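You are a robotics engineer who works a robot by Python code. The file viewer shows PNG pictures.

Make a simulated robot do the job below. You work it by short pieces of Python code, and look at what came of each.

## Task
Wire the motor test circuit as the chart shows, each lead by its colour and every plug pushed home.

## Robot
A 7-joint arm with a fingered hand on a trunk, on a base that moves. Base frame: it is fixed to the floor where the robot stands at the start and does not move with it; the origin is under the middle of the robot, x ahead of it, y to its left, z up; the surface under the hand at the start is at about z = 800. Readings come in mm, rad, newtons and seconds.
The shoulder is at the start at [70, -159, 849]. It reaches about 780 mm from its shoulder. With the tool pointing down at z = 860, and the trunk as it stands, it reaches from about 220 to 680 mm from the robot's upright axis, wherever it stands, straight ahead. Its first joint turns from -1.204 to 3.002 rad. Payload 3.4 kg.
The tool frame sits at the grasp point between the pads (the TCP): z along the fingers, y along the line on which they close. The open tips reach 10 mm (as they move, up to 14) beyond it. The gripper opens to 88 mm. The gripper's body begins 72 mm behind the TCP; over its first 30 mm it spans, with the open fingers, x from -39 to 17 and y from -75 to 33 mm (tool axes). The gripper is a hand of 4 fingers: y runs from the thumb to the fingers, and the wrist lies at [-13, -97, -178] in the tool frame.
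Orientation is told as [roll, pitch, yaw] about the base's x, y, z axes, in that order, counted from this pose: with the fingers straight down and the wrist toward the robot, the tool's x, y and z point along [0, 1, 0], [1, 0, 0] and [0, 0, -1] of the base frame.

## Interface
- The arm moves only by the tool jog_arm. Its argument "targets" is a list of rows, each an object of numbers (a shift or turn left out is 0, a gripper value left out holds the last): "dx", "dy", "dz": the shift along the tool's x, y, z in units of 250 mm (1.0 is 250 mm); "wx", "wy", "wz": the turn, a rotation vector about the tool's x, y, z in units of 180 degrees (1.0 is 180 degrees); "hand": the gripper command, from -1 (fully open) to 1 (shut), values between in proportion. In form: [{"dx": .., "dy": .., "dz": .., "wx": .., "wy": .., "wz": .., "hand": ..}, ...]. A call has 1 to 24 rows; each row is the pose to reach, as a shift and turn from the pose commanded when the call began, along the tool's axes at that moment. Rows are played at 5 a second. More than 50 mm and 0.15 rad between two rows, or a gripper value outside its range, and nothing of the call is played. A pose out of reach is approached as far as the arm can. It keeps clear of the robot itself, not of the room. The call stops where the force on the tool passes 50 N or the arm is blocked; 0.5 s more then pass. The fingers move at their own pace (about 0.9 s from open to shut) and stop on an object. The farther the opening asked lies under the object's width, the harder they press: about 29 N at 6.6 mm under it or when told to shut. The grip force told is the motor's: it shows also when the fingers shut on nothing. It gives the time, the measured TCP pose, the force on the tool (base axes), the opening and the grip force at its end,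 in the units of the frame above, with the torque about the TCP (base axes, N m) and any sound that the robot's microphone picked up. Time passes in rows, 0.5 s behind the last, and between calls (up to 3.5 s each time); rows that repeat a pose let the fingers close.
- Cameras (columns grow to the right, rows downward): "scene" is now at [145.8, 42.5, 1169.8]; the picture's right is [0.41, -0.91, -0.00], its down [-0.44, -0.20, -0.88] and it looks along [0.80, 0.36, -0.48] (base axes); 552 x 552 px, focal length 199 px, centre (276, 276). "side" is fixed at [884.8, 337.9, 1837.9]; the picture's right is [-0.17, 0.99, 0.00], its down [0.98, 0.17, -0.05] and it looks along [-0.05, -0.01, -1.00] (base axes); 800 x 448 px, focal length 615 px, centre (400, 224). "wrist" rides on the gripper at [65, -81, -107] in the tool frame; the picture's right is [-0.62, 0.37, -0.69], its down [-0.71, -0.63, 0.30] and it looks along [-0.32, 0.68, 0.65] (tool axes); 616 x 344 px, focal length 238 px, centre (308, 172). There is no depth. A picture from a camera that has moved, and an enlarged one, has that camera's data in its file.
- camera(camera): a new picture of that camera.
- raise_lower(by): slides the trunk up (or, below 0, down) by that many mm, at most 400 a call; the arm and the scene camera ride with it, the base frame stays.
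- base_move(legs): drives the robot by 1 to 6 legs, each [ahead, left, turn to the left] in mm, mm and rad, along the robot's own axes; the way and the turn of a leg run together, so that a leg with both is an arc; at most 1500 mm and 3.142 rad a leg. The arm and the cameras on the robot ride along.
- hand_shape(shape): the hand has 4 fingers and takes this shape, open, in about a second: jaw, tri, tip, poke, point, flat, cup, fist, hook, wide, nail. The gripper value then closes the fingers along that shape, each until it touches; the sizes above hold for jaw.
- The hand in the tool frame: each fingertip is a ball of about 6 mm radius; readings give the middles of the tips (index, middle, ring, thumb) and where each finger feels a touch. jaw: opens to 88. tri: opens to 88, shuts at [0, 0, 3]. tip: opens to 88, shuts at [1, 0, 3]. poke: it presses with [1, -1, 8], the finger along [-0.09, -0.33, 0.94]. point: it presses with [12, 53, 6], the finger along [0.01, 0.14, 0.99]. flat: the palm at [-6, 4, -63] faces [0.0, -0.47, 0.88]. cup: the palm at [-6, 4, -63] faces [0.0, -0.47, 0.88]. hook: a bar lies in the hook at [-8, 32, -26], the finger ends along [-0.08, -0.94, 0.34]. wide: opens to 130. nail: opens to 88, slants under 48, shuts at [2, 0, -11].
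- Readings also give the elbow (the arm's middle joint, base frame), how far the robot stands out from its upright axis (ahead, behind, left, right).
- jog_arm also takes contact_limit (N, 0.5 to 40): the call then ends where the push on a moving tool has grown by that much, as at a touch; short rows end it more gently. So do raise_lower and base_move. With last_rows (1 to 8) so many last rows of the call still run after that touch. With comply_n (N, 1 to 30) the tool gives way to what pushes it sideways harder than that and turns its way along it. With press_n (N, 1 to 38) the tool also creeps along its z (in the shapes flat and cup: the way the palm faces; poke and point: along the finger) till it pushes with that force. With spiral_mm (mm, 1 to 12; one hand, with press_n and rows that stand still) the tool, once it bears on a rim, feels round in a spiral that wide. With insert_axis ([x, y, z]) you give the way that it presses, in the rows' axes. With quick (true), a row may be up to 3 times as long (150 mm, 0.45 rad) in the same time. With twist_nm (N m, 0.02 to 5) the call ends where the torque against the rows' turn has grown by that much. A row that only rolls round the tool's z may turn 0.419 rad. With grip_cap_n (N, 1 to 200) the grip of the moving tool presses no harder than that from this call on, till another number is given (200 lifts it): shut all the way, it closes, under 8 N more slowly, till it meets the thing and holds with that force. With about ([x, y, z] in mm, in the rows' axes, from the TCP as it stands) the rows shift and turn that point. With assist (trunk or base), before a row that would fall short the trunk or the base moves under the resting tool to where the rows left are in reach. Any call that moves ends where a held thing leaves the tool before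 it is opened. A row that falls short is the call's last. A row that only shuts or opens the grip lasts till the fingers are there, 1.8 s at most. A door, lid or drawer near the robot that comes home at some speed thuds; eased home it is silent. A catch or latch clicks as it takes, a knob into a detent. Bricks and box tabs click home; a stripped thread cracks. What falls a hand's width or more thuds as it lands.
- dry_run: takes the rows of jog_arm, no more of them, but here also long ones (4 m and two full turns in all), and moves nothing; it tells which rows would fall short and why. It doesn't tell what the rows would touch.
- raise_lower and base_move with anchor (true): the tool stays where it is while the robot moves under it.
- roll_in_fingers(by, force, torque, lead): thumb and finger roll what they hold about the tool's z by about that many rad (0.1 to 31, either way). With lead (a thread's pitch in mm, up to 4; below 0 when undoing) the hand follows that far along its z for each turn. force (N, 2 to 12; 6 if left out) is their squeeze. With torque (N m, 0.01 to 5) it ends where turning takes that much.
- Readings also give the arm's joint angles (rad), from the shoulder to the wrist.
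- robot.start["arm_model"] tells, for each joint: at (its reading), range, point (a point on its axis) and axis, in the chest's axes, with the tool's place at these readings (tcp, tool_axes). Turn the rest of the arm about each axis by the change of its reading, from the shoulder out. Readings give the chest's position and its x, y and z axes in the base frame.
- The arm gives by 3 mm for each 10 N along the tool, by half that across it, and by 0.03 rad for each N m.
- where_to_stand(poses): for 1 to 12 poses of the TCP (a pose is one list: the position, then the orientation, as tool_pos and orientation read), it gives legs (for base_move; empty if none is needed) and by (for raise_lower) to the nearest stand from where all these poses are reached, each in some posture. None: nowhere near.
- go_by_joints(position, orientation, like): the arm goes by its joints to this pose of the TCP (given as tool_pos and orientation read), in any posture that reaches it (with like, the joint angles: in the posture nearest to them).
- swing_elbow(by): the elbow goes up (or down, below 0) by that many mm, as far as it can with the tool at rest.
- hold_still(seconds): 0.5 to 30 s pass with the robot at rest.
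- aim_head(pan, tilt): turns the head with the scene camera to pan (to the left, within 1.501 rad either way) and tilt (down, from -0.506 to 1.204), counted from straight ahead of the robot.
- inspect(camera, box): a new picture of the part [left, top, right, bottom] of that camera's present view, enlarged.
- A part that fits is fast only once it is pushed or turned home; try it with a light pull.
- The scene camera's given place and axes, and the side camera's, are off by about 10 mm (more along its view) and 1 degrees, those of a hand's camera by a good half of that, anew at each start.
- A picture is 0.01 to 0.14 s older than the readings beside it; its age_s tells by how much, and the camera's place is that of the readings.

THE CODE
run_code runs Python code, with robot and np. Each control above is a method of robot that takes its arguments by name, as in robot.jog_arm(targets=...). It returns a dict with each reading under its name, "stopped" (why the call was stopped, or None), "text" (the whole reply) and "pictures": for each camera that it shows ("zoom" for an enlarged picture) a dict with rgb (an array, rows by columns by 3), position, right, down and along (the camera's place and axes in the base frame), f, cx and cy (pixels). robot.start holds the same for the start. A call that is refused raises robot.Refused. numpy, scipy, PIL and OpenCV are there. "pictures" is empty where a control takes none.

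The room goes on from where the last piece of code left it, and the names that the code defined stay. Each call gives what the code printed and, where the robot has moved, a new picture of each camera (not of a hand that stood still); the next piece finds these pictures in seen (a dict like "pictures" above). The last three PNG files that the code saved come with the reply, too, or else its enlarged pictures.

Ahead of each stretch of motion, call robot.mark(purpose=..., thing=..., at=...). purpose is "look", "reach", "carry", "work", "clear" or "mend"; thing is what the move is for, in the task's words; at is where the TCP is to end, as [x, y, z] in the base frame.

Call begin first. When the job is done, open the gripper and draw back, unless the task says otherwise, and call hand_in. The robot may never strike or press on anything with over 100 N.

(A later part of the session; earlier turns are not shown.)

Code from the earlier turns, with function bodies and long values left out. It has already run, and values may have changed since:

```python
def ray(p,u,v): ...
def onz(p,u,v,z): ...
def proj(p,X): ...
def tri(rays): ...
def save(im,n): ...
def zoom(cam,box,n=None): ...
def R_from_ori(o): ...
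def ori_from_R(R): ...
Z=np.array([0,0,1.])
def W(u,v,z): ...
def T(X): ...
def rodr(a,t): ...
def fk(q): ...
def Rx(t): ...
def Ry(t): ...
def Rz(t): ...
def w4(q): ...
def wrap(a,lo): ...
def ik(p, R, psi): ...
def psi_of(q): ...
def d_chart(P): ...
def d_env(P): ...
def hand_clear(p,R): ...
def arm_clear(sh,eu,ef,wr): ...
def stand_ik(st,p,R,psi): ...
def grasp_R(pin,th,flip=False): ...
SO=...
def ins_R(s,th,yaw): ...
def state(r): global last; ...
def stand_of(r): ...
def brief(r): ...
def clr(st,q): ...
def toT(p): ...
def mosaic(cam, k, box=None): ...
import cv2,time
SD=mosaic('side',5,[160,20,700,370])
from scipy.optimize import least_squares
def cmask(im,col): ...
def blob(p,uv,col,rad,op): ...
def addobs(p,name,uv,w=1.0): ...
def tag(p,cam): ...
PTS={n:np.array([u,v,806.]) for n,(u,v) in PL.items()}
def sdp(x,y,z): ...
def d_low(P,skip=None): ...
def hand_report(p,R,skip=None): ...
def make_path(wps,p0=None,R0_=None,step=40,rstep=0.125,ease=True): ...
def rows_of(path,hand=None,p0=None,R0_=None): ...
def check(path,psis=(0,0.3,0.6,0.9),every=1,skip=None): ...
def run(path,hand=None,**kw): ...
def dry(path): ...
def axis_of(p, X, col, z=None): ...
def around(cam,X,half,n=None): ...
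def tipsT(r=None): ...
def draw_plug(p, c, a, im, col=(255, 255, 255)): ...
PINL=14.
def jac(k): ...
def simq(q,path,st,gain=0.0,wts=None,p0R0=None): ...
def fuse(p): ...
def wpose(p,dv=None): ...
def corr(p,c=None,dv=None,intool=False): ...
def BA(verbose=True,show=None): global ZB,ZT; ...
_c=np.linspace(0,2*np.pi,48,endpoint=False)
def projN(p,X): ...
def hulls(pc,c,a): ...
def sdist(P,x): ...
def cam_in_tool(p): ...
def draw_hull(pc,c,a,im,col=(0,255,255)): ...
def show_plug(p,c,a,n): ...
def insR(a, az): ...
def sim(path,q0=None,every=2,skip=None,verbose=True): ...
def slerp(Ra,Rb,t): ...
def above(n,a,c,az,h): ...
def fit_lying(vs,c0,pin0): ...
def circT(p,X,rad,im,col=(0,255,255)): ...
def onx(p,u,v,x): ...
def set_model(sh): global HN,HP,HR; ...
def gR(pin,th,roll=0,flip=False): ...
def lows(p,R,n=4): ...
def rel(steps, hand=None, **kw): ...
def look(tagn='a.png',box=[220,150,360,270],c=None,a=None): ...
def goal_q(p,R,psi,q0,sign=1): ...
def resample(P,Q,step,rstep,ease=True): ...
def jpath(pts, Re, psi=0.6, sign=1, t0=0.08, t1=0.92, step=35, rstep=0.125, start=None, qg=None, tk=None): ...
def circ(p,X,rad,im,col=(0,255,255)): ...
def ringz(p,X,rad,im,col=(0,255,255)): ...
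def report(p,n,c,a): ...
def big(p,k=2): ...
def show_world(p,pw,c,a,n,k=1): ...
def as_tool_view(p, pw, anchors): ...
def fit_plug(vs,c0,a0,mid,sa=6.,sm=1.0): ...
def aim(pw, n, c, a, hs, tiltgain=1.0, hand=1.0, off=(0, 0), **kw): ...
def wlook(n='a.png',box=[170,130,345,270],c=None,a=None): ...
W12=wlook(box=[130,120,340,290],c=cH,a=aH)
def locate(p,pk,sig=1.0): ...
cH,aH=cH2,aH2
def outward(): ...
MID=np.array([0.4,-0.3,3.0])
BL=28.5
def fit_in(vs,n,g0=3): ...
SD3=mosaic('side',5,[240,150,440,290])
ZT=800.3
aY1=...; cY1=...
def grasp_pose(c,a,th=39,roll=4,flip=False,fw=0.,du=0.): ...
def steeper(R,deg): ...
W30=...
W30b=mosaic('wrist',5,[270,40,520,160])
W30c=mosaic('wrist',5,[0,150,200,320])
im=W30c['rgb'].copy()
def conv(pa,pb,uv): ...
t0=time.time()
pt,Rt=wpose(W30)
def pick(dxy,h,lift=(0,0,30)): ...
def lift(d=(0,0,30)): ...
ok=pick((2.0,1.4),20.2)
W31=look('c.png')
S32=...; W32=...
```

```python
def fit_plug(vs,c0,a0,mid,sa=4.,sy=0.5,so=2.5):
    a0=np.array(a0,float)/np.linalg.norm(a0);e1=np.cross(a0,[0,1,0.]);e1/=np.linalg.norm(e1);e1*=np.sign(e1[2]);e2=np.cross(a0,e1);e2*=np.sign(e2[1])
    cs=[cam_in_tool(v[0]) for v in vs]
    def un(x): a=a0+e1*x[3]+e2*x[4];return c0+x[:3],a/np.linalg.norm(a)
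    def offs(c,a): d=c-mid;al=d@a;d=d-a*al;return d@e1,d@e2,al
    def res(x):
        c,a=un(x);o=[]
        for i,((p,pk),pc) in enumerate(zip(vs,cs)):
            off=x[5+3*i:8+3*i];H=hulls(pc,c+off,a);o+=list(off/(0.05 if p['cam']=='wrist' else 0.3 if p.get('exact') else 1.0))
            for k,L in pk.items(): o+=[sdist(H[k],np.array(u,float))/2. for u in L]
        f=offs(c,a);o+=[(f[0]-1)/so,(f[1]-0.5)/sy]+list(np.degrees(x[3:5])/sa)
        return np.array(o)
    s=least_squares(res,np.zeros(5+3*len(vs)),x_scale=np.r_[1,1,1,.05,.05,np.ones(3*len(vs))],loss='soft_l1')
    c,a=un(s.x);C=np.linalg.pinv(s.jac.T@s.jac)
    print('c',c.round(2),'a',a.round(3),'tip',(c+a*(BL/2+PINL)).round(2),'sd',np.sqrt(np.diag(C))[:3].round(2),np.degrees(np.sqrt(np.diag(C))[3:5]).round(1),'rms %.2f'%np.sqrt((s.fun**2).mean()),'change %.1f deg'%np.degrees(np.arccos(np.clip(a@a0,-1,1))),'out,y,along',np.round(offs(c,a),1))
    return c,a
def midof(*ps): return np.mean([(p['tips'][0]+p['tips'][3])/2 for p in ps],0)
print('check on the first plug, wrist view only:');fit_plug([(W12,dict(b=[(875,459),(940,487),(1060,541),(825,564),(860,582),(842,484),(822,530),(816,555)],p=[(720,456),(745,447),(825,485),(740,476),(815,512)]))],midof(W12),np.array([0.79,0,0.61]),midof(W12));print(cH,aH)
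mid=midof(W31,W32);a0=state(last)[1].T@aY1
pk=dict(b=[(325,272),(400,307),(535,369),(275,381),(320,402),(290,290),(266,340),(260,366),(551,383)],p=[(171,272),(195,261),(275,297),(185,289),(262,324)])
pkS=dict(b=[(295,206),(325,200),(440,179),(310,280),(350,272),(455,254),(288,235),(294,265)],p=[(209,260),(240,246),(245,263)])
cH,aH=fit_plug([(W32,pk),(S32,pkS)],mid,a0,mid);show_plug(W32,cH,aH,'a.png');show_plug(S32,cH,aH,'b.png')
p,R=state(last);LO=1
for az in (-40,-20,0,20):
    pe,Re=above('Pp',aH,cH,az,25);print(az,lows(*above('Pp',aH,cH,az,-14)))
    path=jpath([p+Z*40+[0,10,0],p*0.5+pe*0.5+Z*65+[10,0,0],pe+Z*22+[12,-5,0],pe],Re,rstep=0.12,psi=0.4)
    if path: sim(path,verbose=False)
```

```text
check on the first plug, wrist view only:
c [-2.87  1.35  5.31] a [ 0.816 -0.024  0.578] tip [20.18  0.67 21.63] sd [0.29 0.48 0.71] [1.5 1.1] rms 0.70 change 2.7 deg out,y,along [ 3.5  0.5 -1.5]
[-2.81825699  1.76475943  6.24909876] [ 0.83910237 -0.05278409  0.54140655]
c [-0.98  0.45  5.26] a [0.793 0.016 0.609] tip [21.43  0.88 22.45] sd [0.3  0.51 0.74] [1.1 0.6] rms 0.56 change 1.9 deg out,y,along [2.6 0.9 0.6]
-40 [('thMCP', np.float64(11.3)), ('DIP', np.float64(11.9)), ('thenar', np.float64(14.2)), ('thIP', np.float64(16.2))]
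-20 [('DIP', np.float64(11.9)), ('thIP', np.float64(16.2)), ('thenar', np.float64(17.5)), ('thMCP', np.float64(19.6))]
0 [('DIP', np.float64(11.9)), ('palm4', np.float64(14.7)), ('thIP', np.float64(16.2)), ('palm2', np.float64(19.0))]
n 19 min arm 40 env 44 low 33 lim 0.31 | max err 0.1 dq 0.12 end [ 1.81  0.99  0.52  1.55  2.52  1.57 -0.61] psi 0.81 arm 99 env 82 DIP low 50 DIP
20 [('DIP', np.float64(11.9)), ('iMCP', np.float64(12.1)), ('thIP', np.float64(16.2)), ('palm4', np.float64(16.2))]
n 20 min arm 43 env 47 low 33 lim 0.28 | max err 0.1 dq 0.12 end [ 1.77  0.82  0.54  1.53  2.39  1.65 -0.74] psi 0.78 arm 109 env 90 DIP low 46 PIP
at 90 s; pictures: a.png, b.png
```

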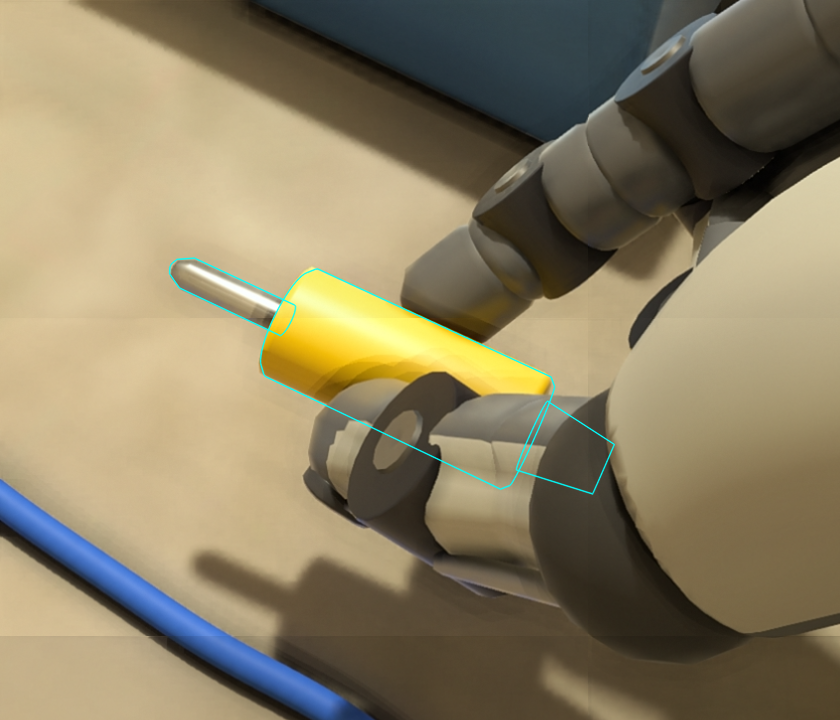

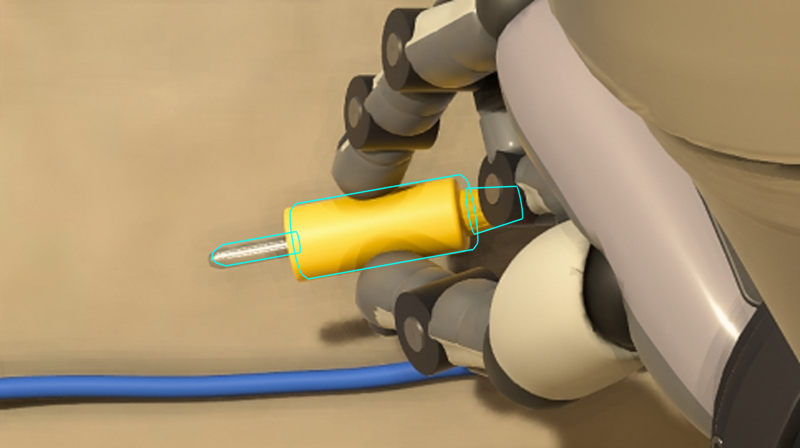

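```python
def carry(n,az,via,psi=0.4,h=20,**kw):
    pe,Re=above(n,aH,cH,az,h)
    path=jpath(via(pe)+[pe],Re,rstep=0.12,psi=psi,**kw);sim(path,verbose=False)
    t=robot.dry_run(targets=rows_of(path[:24]))['text'];print(t[:200])
    if 'every row is in reach' in t: return run(path,hand=1.0)
p,R=state(last)
r=carry('Pp',15,lambda pe:[p+Z*40+[-2,15,0],np.array([890,90,925.]),pe+Z*22+[25,-3,0]])
W33=wlook(box=[130,110,350,290],c=cH,a=aH);S33=around('side',PTS['Pp']+Z*20,50,'b.png');C33=around('scene',PTS['Pp']+Z*30,25,'c.png')
```

```text
n 20 min arm 33 env 33 low 33 lim 0.23 | max err 0.1 dq 0.12 end [ 1.75  0.87  0.57  1.52  2.4   1.64 -0.71] psi 0.81 arm 104 env 87 DIP low 44 iMCP
every row is in reach
fingertips at the last pose, as now bent (base frame): [[713.0, 346.0, 888.0], [748.0, 355.0, 923.0], [745.0, 357.0, 938.0], [716.0, 366.0, 889.0]]
t 94.3 stopped None | p [786.4 149.9 890.3] F [ 0.2 -0.7 -0.3] open 8.2 grip 2.8 | q [ 1.74  0.88  0.58  1.52  2.4   1.65 -0.7 ] psi 0.82 armclr 104 chest z 1215
    touch : [[-0.4, 5.9, 5.0], None, None, [1.0, -6.5, 3.9]]
at 94 s; pictures: scene, wrist, side, a.png, b.png, c.png
```

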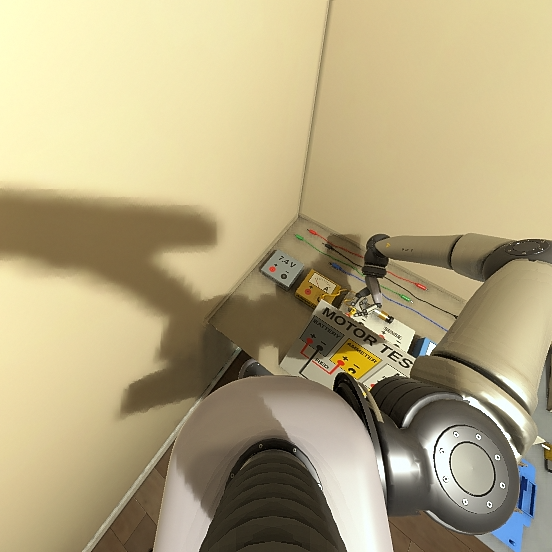

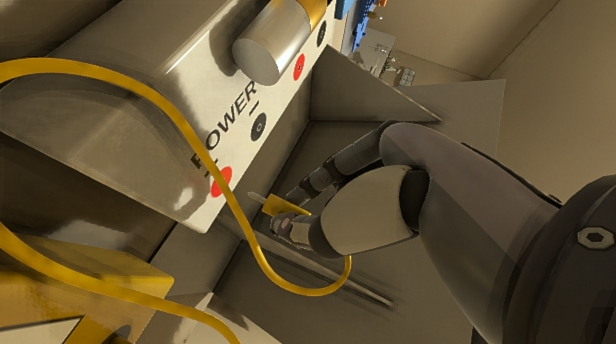

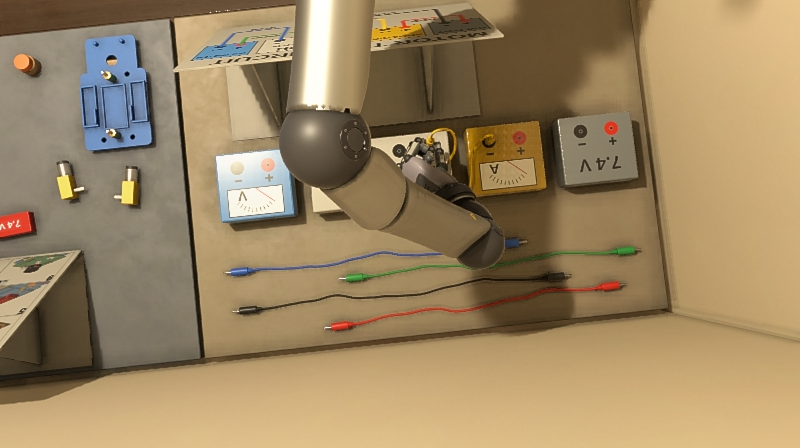

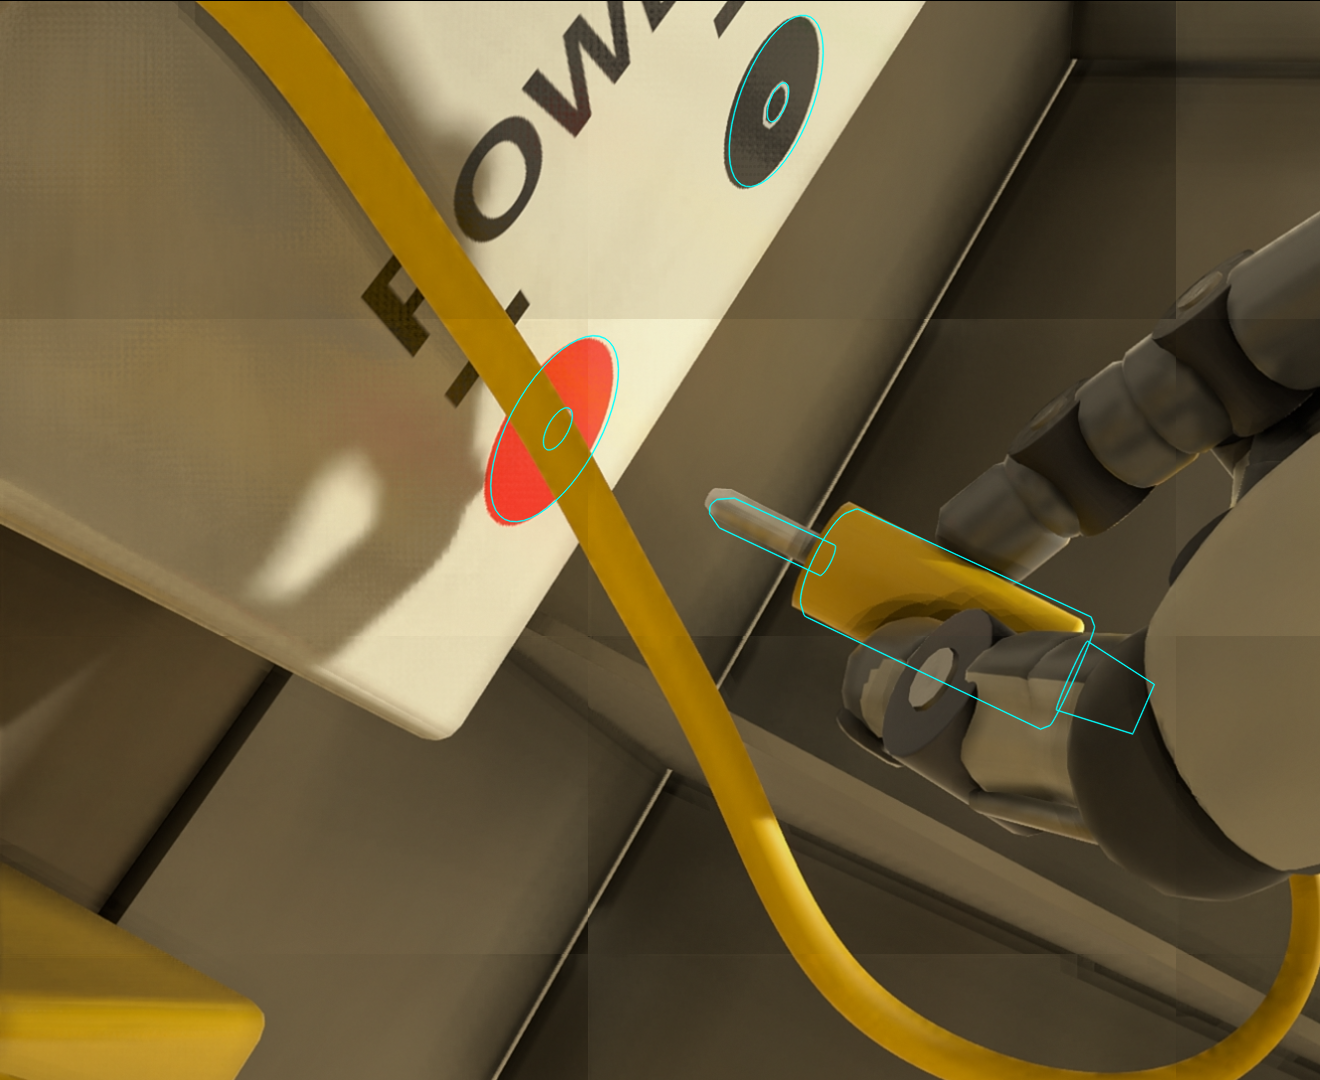

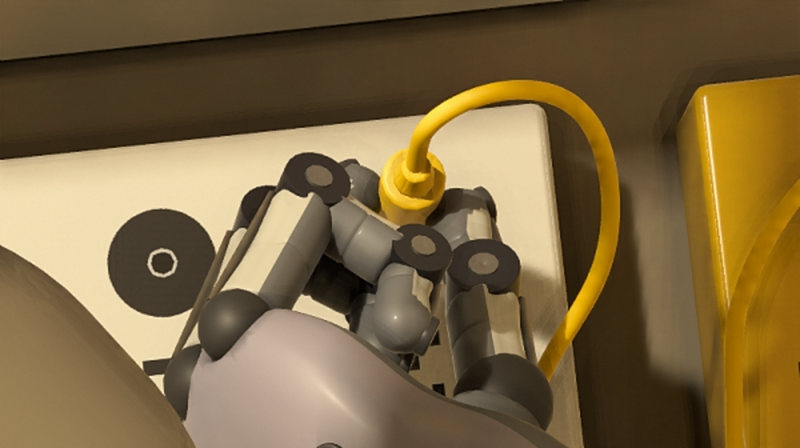

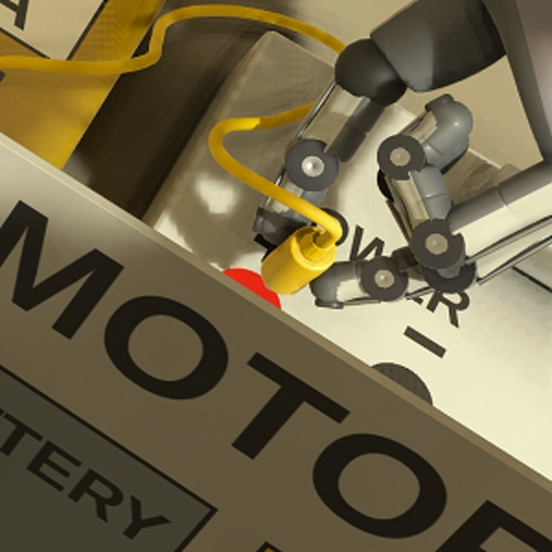

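```python
def labimg(p):
    if 'lab' not in p: p['lab']=cv2.GaussianBlur(cv2.cvtColor(p['rgb'],cv2.COLOR_RGB2LAB).astype(np.float32),(0,0),1.2)
    return p['lab']
def edge_search(p,P,N,rng,thr=2.0):
    L=labimg(p);Hh,Wd=L.shape[:2];t=np.arange(-rng-2,rng+2.01,0.5);out=[]
    for x,n in zip(P,N):
        xy=x+t[:,None]*n-0.5
        if xy[:,0].min()<3 or xy[:,1].min()<3 or xy[:,0].max()>Wd-3 or xy[:,1].max()>Hh-3: out.append(None);continue
        s=cv2.remap(L,xy[:,0].astype(np.float32)[None],xy[:,1].astype(np.float32)[None],cv2.INTER_LINEAR)[0]
        g=np.linalg.norm((s[4:]-s[:-4])*[0.6,1,1],axis=1)/2;tt=t[2:-2];gw=g*np.exp(-0.5*(tt/(rng*1.2))**2);i=gw.argmax()
        out.append(x+tt[i]*n if g[i]>thr and 0<i<len(g)-1 else None)
    return out
def ring_px(pc,n,rad=11.05): return projN(pc,PTS[n]+rad*np.c_[np.cos(_c),np.sin(_c),0*_c])
def normals(P): d=np.roll(P,-1,0)-np.roll(P,1,0);d/=np.linalg.norm(d,axis=1)[:,None];return np.c_[d[:,1],-d[:,0]]
def auto_locate(p,names):
    if 'tp' not in p: fuse(p)
    for rng in (22,10,5):
        pc=corr(p);data=[]
        for n in names:
            P=ring_px(pc,n);N=normals(P);E=edge_search(p,P,N,rng,3.0);ii=[i for i,e in enumerate(E) if e is not None]
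            if ii: data.append((n,ii,np.array([E[i] for i in ii]),N[ii]))
        def res(dv):
            pc=corr(p,dv=dv);return np.concatenate([((ring_px(pc,n)[ii]-E)*N).sum(1)/1.5 for n,ii,E,N in data])
        def cost(dv):
            r_=res(dv);return np.r_[np.sign(r_)*np.sqrt(np.log1p(r_**2))*0.6,dv/np.array([.0015]*3+[0.8]*3)]
        s=least_squares(cost,p['dv'],x_scale=[.001]*3+[1]*3);p['dv']=s.x
    r_=res(s.x);print('view fix',np.degrees(s.x[:3]).round(2),s.x[3:].round(2),'inliers',(np.abs(r_)<1).sum(),'of',48*len(names))
def native(p,P): return (P-[p['cx'],p['cy']])*238.4/p['f']+[308,172]
THUMB=np.array([(269,232),(270,222),(275,214),(283,210),(290,209),(296,210),(301,213),(320,212),(322,196),(335,180),(420,180),(420,290),(269,260)],np.float32)
def hull_samples(p,c,a,pc):
    H=hulls(pc,c,a);out=[]
    for k in ('b','p'):
        P=H[k];Q=np.vstack([P,P[:1]]);s=np.r_[0,np.cumsum(np.linalg.norm(np.diff(Q,axis=0),axis=1))];t=np.arange(0,s[-1],7.)
        X=np.c_[np.interp(t,s,Q[:,0]),np.interp(t,s,Q[:,1])];N=normals(X);keep=[]
        for x in X:
            ok=all(sdist(H[j],x)>7 for j in H if j!=k and not(k=='b' and j=='s' and False))
            if p['cam']=='wrist': ok=ok and cv2.pointPolygonTest(THUMB,tuple(float(v) for v in native(p,x)),True)<-0.8
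            keep.append(ok)
        out.append((k,X[keep],N[keep]))
    return out
import io,contextlib
def auto_plug(p,c,a,mid,extra=[],a0=None,**kw):
    pc=cam_in_tool(p);a0=a if a0 is None else a0
    for it,rng in enumerate((16,8,4)):
        pk={}
        for k,X,N in hull_samples(p,c,a,pc):
            E=[e for e in edge_search(p,X,N,rng,1.5) if e is not None];pk[k]=E[::2] if k=='b' else E[::1]
        with contextlib.redirect_stdout(io.StringIO()) if it<2 else contextlib.nullcontext():
            c,a=fit_plug([(p,pk)]+extra,c,a0,mid,**kw)
    p['pk']=pk;return c,a
def overlay(p,c,a,n='a.png',crop=None):
    im=p['rgb'].copy()
    if c is not None: draw_hull(cam_in_tool(p),c,a,im)
    for s in SO: ringz(p,PTS[s],11.05,im);ringz(p,PTS[s],2.5,im)
    for L in p.get('pk',{}).values():
        for e in L: cv2.circle(im,(int(e[0]),int(e[1])),1,(255,0,255),-1)
    save(im if crop is None else im[crop[1]:crop[3],crop[0]:crop[2]],n)
auto_locate(W33,['Pp','Pm']);mid=midof(W31,W32,W33)
cH,aH=auto_plug(W33,cH,aH,mid,sa=2.);d,ax=report(W33,'Pp',cH,aH);overlay(W33,cH,aH,crop=[400,0,1250,800])
show_world(S33,W33,cH,aH,'b.png');show_world(C33,W33,cH,aH,'c.png',2)
```

```text
view fix [-0.03  0.02 -0.02] [-0.15 -0.56  0.27] inliers 87 of 96
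c [-0.36  0.25  5.76] a [0.811 0.038 0.584] tip [22.55  1.32 22.25] sd [0.24 0.43 0.62] [0.9 0.6] rms 0.51 change 2.2 deg out,y,along [2.7 0.6 1.2]
pin tip - socket [-0.03 -0.9  18.8 ] axis [ 0.018 -0.034 -0.999]
at 94 s; pictures: a.png, b.png, c.png
```

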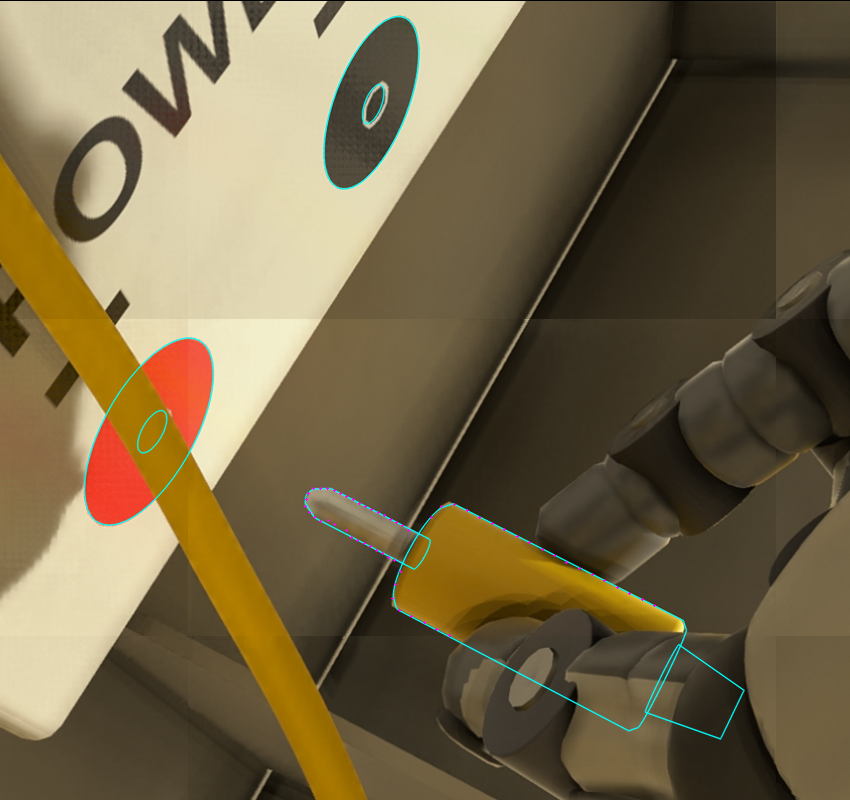

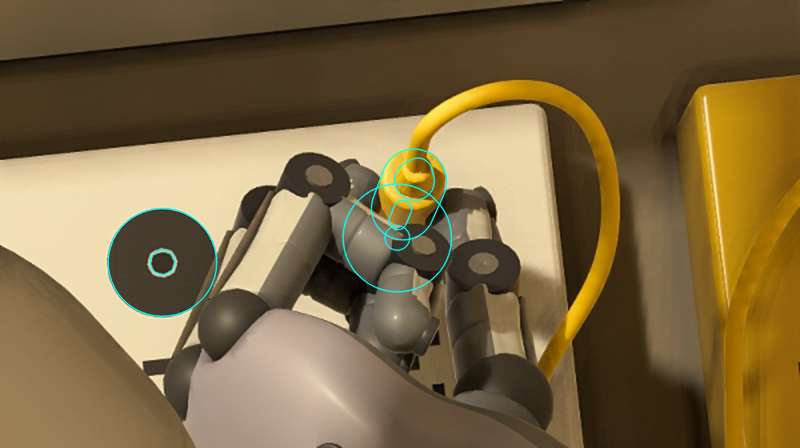

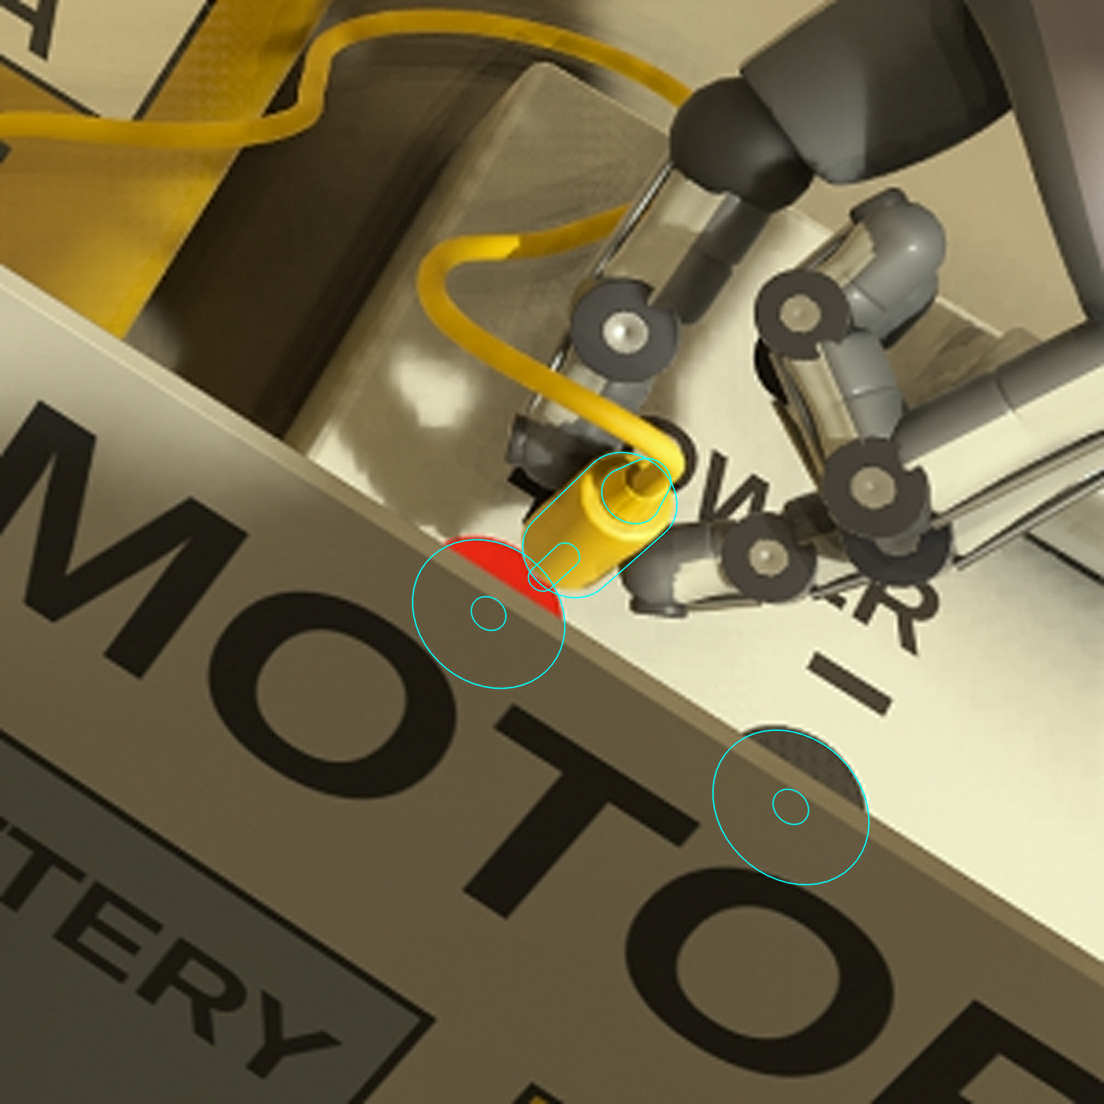

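```python
robot.mark(purpose='work',thing='yellow plug into motor power plus',at=list(W(786,151,858)))
r=aim(W33,'Pp',cH,aH,[15,10,5.5,3,2],tiltgain=0.8)
def mouth(n,others,box=[150,110,350,270],mids=()):
    global cH,aH
    p=wlook(box=box);auto_locate(p,[n]+others);mid=midof(p,*mids)
    cH,aH=auto_plug(p,cH,aH,mid,sa=1.5);d,ax=report(p,n,cH,aH);overlay(p,cH,aH);return p,d,ax
W34,d,ax=mouth('Pp',['Pm'],mids=(W31,W32,W33))
```

```text
t 95.6 stopped None | p [786.1 151.2 874.1] F [-0.6 -0.3 -0.2] open 8.1 grip 3.4 | q [ 1.68  0.86  0.6   1.47  2.4   1.62 -0.75] psi 0.80 armclr 102 chest z 1215
    touch : [[0.0, 5.4, 5.8], None, None, [-0.3, -5.3, 4.0]]
   tips [0.6, 10.7, 2.7] [0.1, -10.6, 2.1]
view fix [-0.04  0.02 -0.01] [ 0.42 -1.01  0.29] inliers 86 of 96
c [-0.16  0.19  5.79] a [ 0.868 -0.034  0.496] tip [24.35 -0.77 19.81] sd [0.24 0.43 0.62] [1.6 1.1] rms 0.92 change 7.3 deg out,y,along [2.9 0.5 1.1]
pin tip - socket [3.82 1.42 2.08] axis [ 0.13   0.023 -0.991]
at 96 s; pictures: scene, wrist, side, a.png
```

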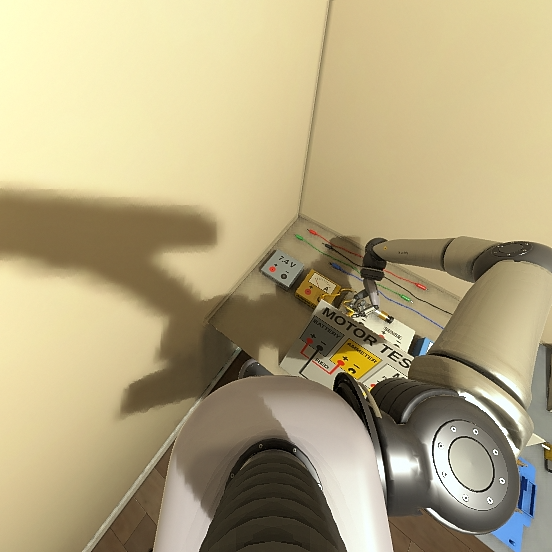

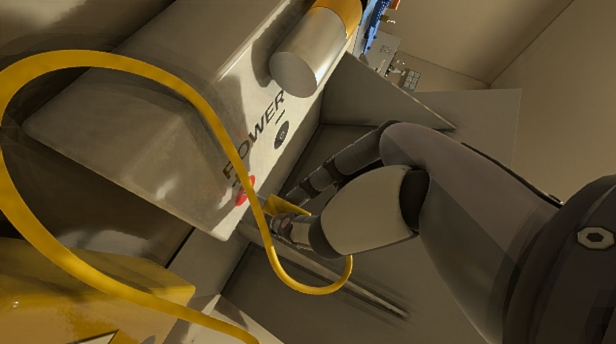

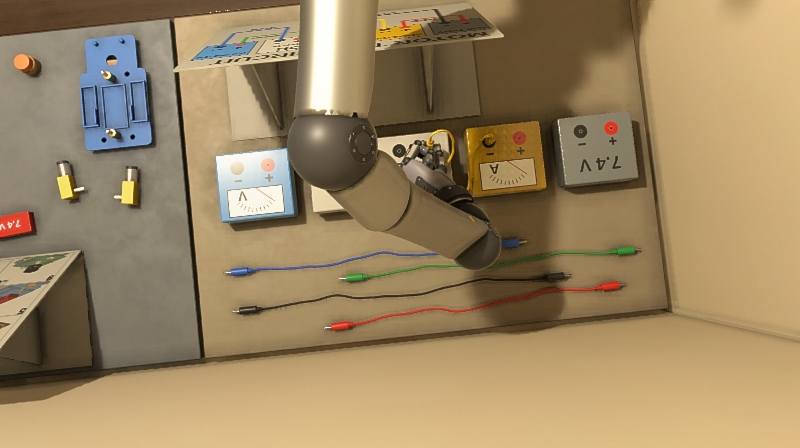

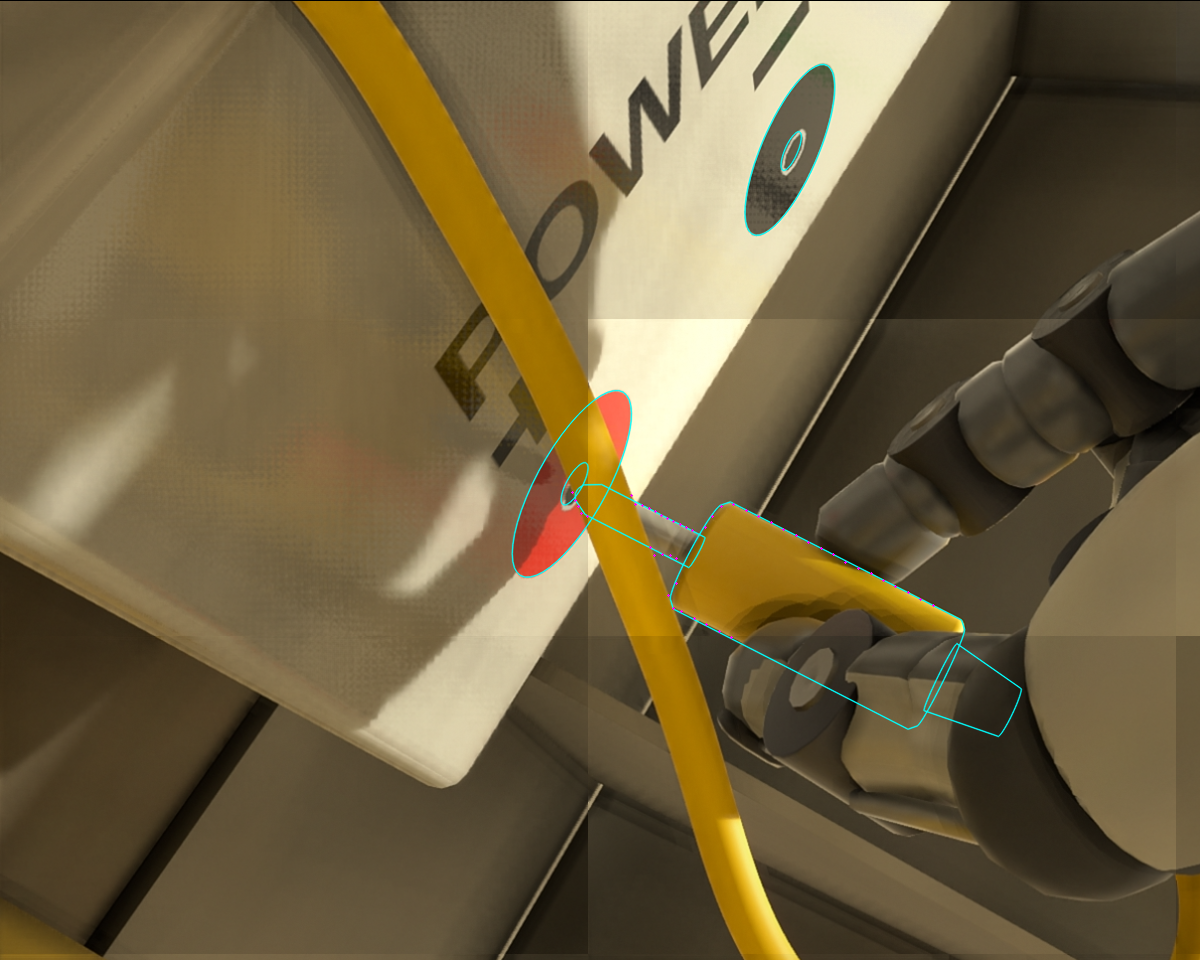

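```python
cH=np.array([-0.36,0.25,5.76]);aH=np.array([0.811,0.038,0.584]);aH/=np.linalg.norm(aH)
d,ax=report(W34,'Pp',cH,aH);overlay(W34,cH,aH,crop=[450,350,1100,800])
S34=around('side',PTS['Pp']+Z*20+[0,-18,0],35);show_world(S34,W34,cH,aH,'b.png')
```

```text
pin tip - socket [0.23 0.54 2.01] axis [ 0.007 -0.008 -1.   ]
at 96 s; pictures: a.png, b.png
```

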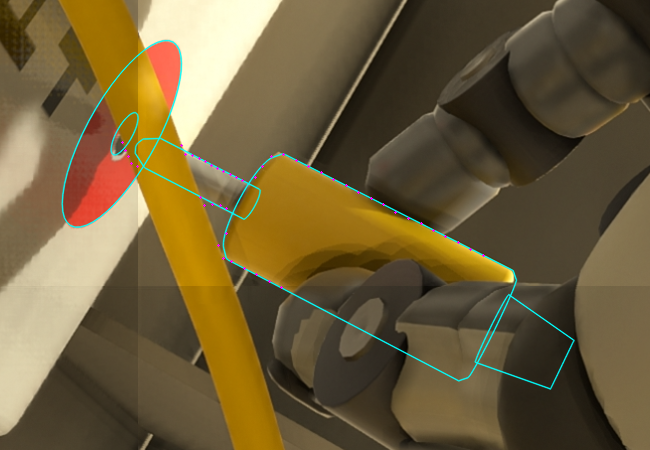

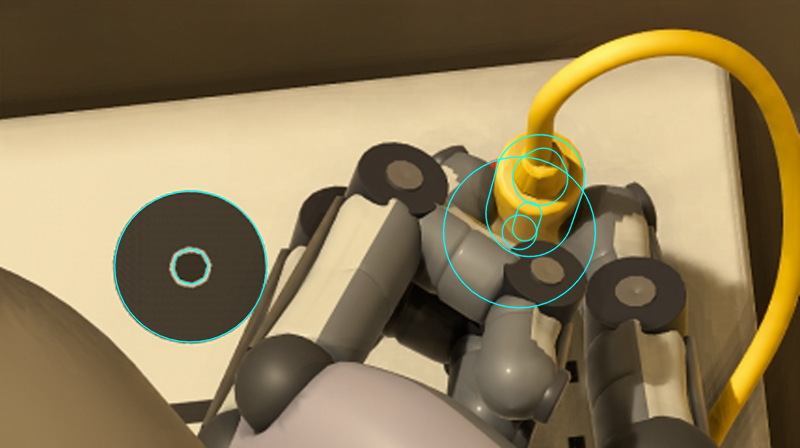

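```python
def start_in(d,depth=11.5):
    h=d[2];zs=np.r_[min(0.6,h*0.3),np.arange(2,h+depth,2.0),h+depth,h+depth,h+depth]
    return rel([(-d[0],-d[1],-z) for z in zs],hand=1,contact_limit=5.5)
r=start_in(d*[0.5,1,1])
W35=wlook(box=[150,110,350,270]);auto_locate(W35,['Pp','Pm']);report(W35,'Pp',cH,aH);overlay(W35,cH,aH)
S35=around('side',PTS['Pp']+Z*20+[0,-18,0],35);show_world(S35,W35,cH,aH,'b.png')
```

```text
t 97.7 stopped None | p [787.9 148.8 862. ] F [ 0.7 -1.3  4.5] open 6.5 grip 4.9 | q [ 1.64  0.84  0.6   1.43  2.4   1.61 -0.77] psi 0.78 armclr 103 chest z 1213
    mean force : [0.71, -0.39, 4.38]
    touch : [[0.0, 4.9, 5.0], None, None, [-2.2, -6.1, 4.2]]
   tips [0.5, 9.0, 3.6] [-1.8, -9.9, 1.4] [[782.3, 141.4, 859.2], [789.4, 158.8, 863.0]]
view fix [-0.    0.01 -0.01] [-0.65  0.32 -0.33] inliers 78 of 96
pin tip - socket [  0.24  -0.09 -10.08] axis [ 0.006 -0.007 -1.   ]
at 98 s; pictures: scene, wrist, side, a.png, b.png
```

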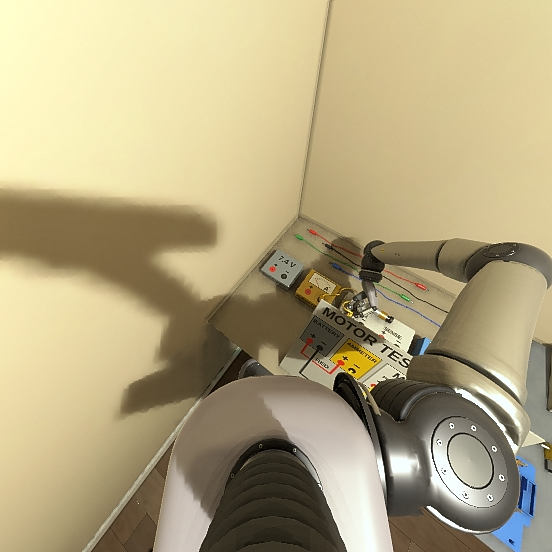

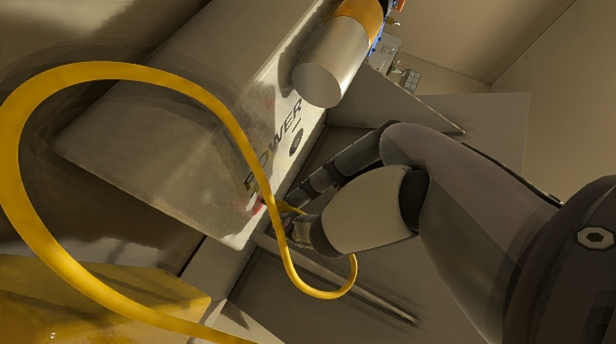

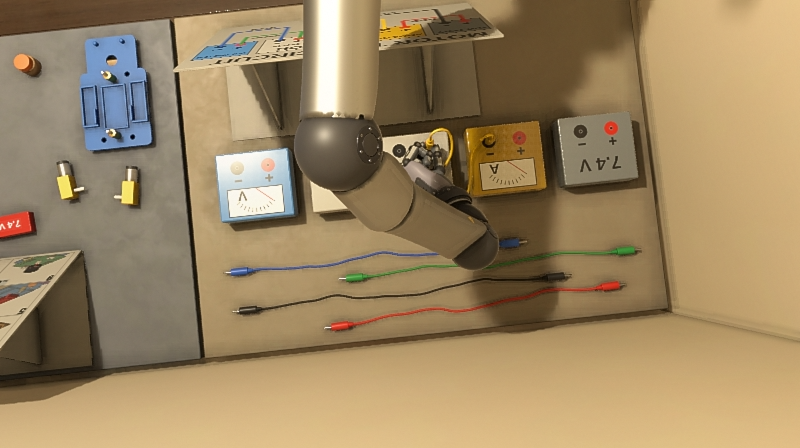

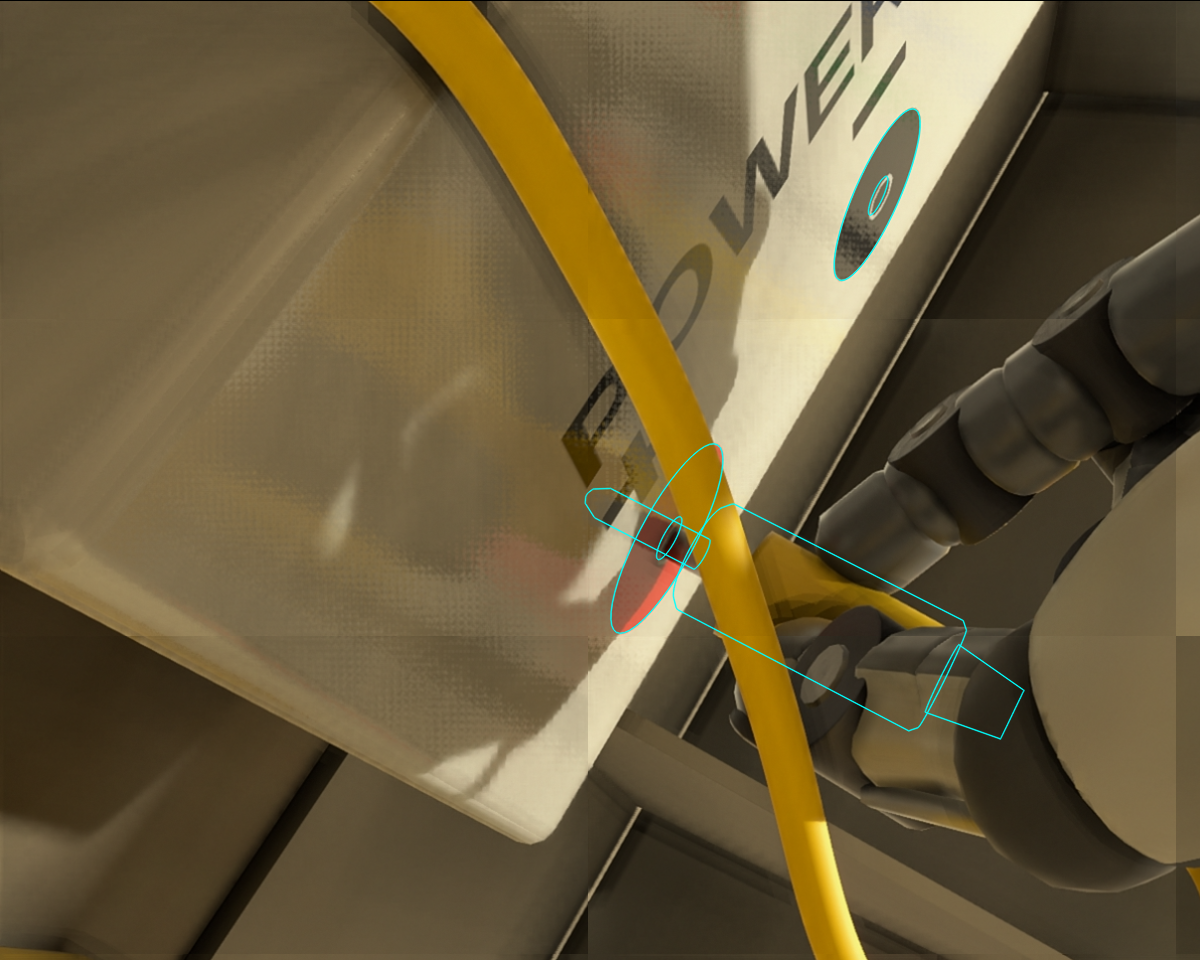

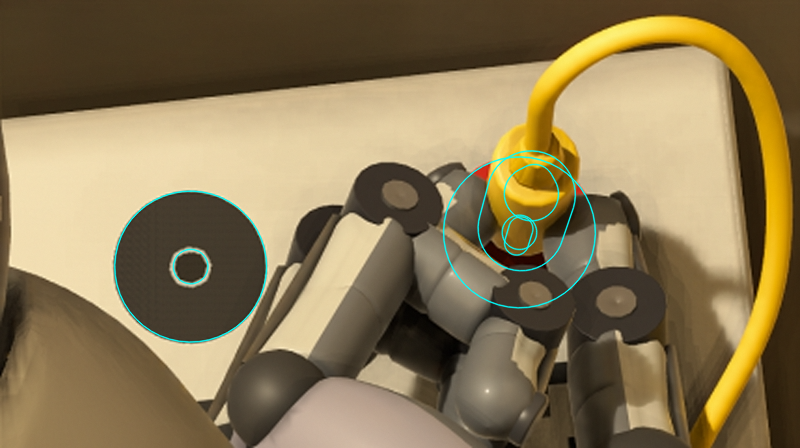

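```python
C35=around('scene',PTS['Pp']+Z*25,16)
pk=dict(b=[(778,535),(810,552),(880,592),(935,622),(760,543),(716,632)])
pkS=dict(b=[(489,170),(495,146),(510,129),(567,137),(578,160),(576,180),(492,195)])
c,a,g=fit_in([(W35,pk),(S35,pkS)],'Pp',g0=9)
im=W35['rgb'].copy();draw_hull(corr(W35),c,a,im);save(cv2.resize(im[400:800,550:1100],None,fx=2,fy=2,interpolation=cv2.INTER_CUBIC),'a.png')
im=S35['rgb'].copy();draw_hull(corr(S35),c,a,im);save(im,'b.png')
p=big(C35,2);im=p['rgb'].copy();draw_hull(corr(p),c,a,im);ringz(p,PTS['Pp'],11,im);save(im,'c.png')
pt,Rt=wpose(W35);print('pinch',pt+Rt@MID,'centre',c)
```

```text
Pp gap 8.96 axis [ 0.096 -0.029 -0.995] rms 1.39
pinch [784.89709627 150.99594136 859.89942398] centre [779.92011689 152.03504349 863.78620599]
at 98 s; pictures: a.png, b.png, c.png
```

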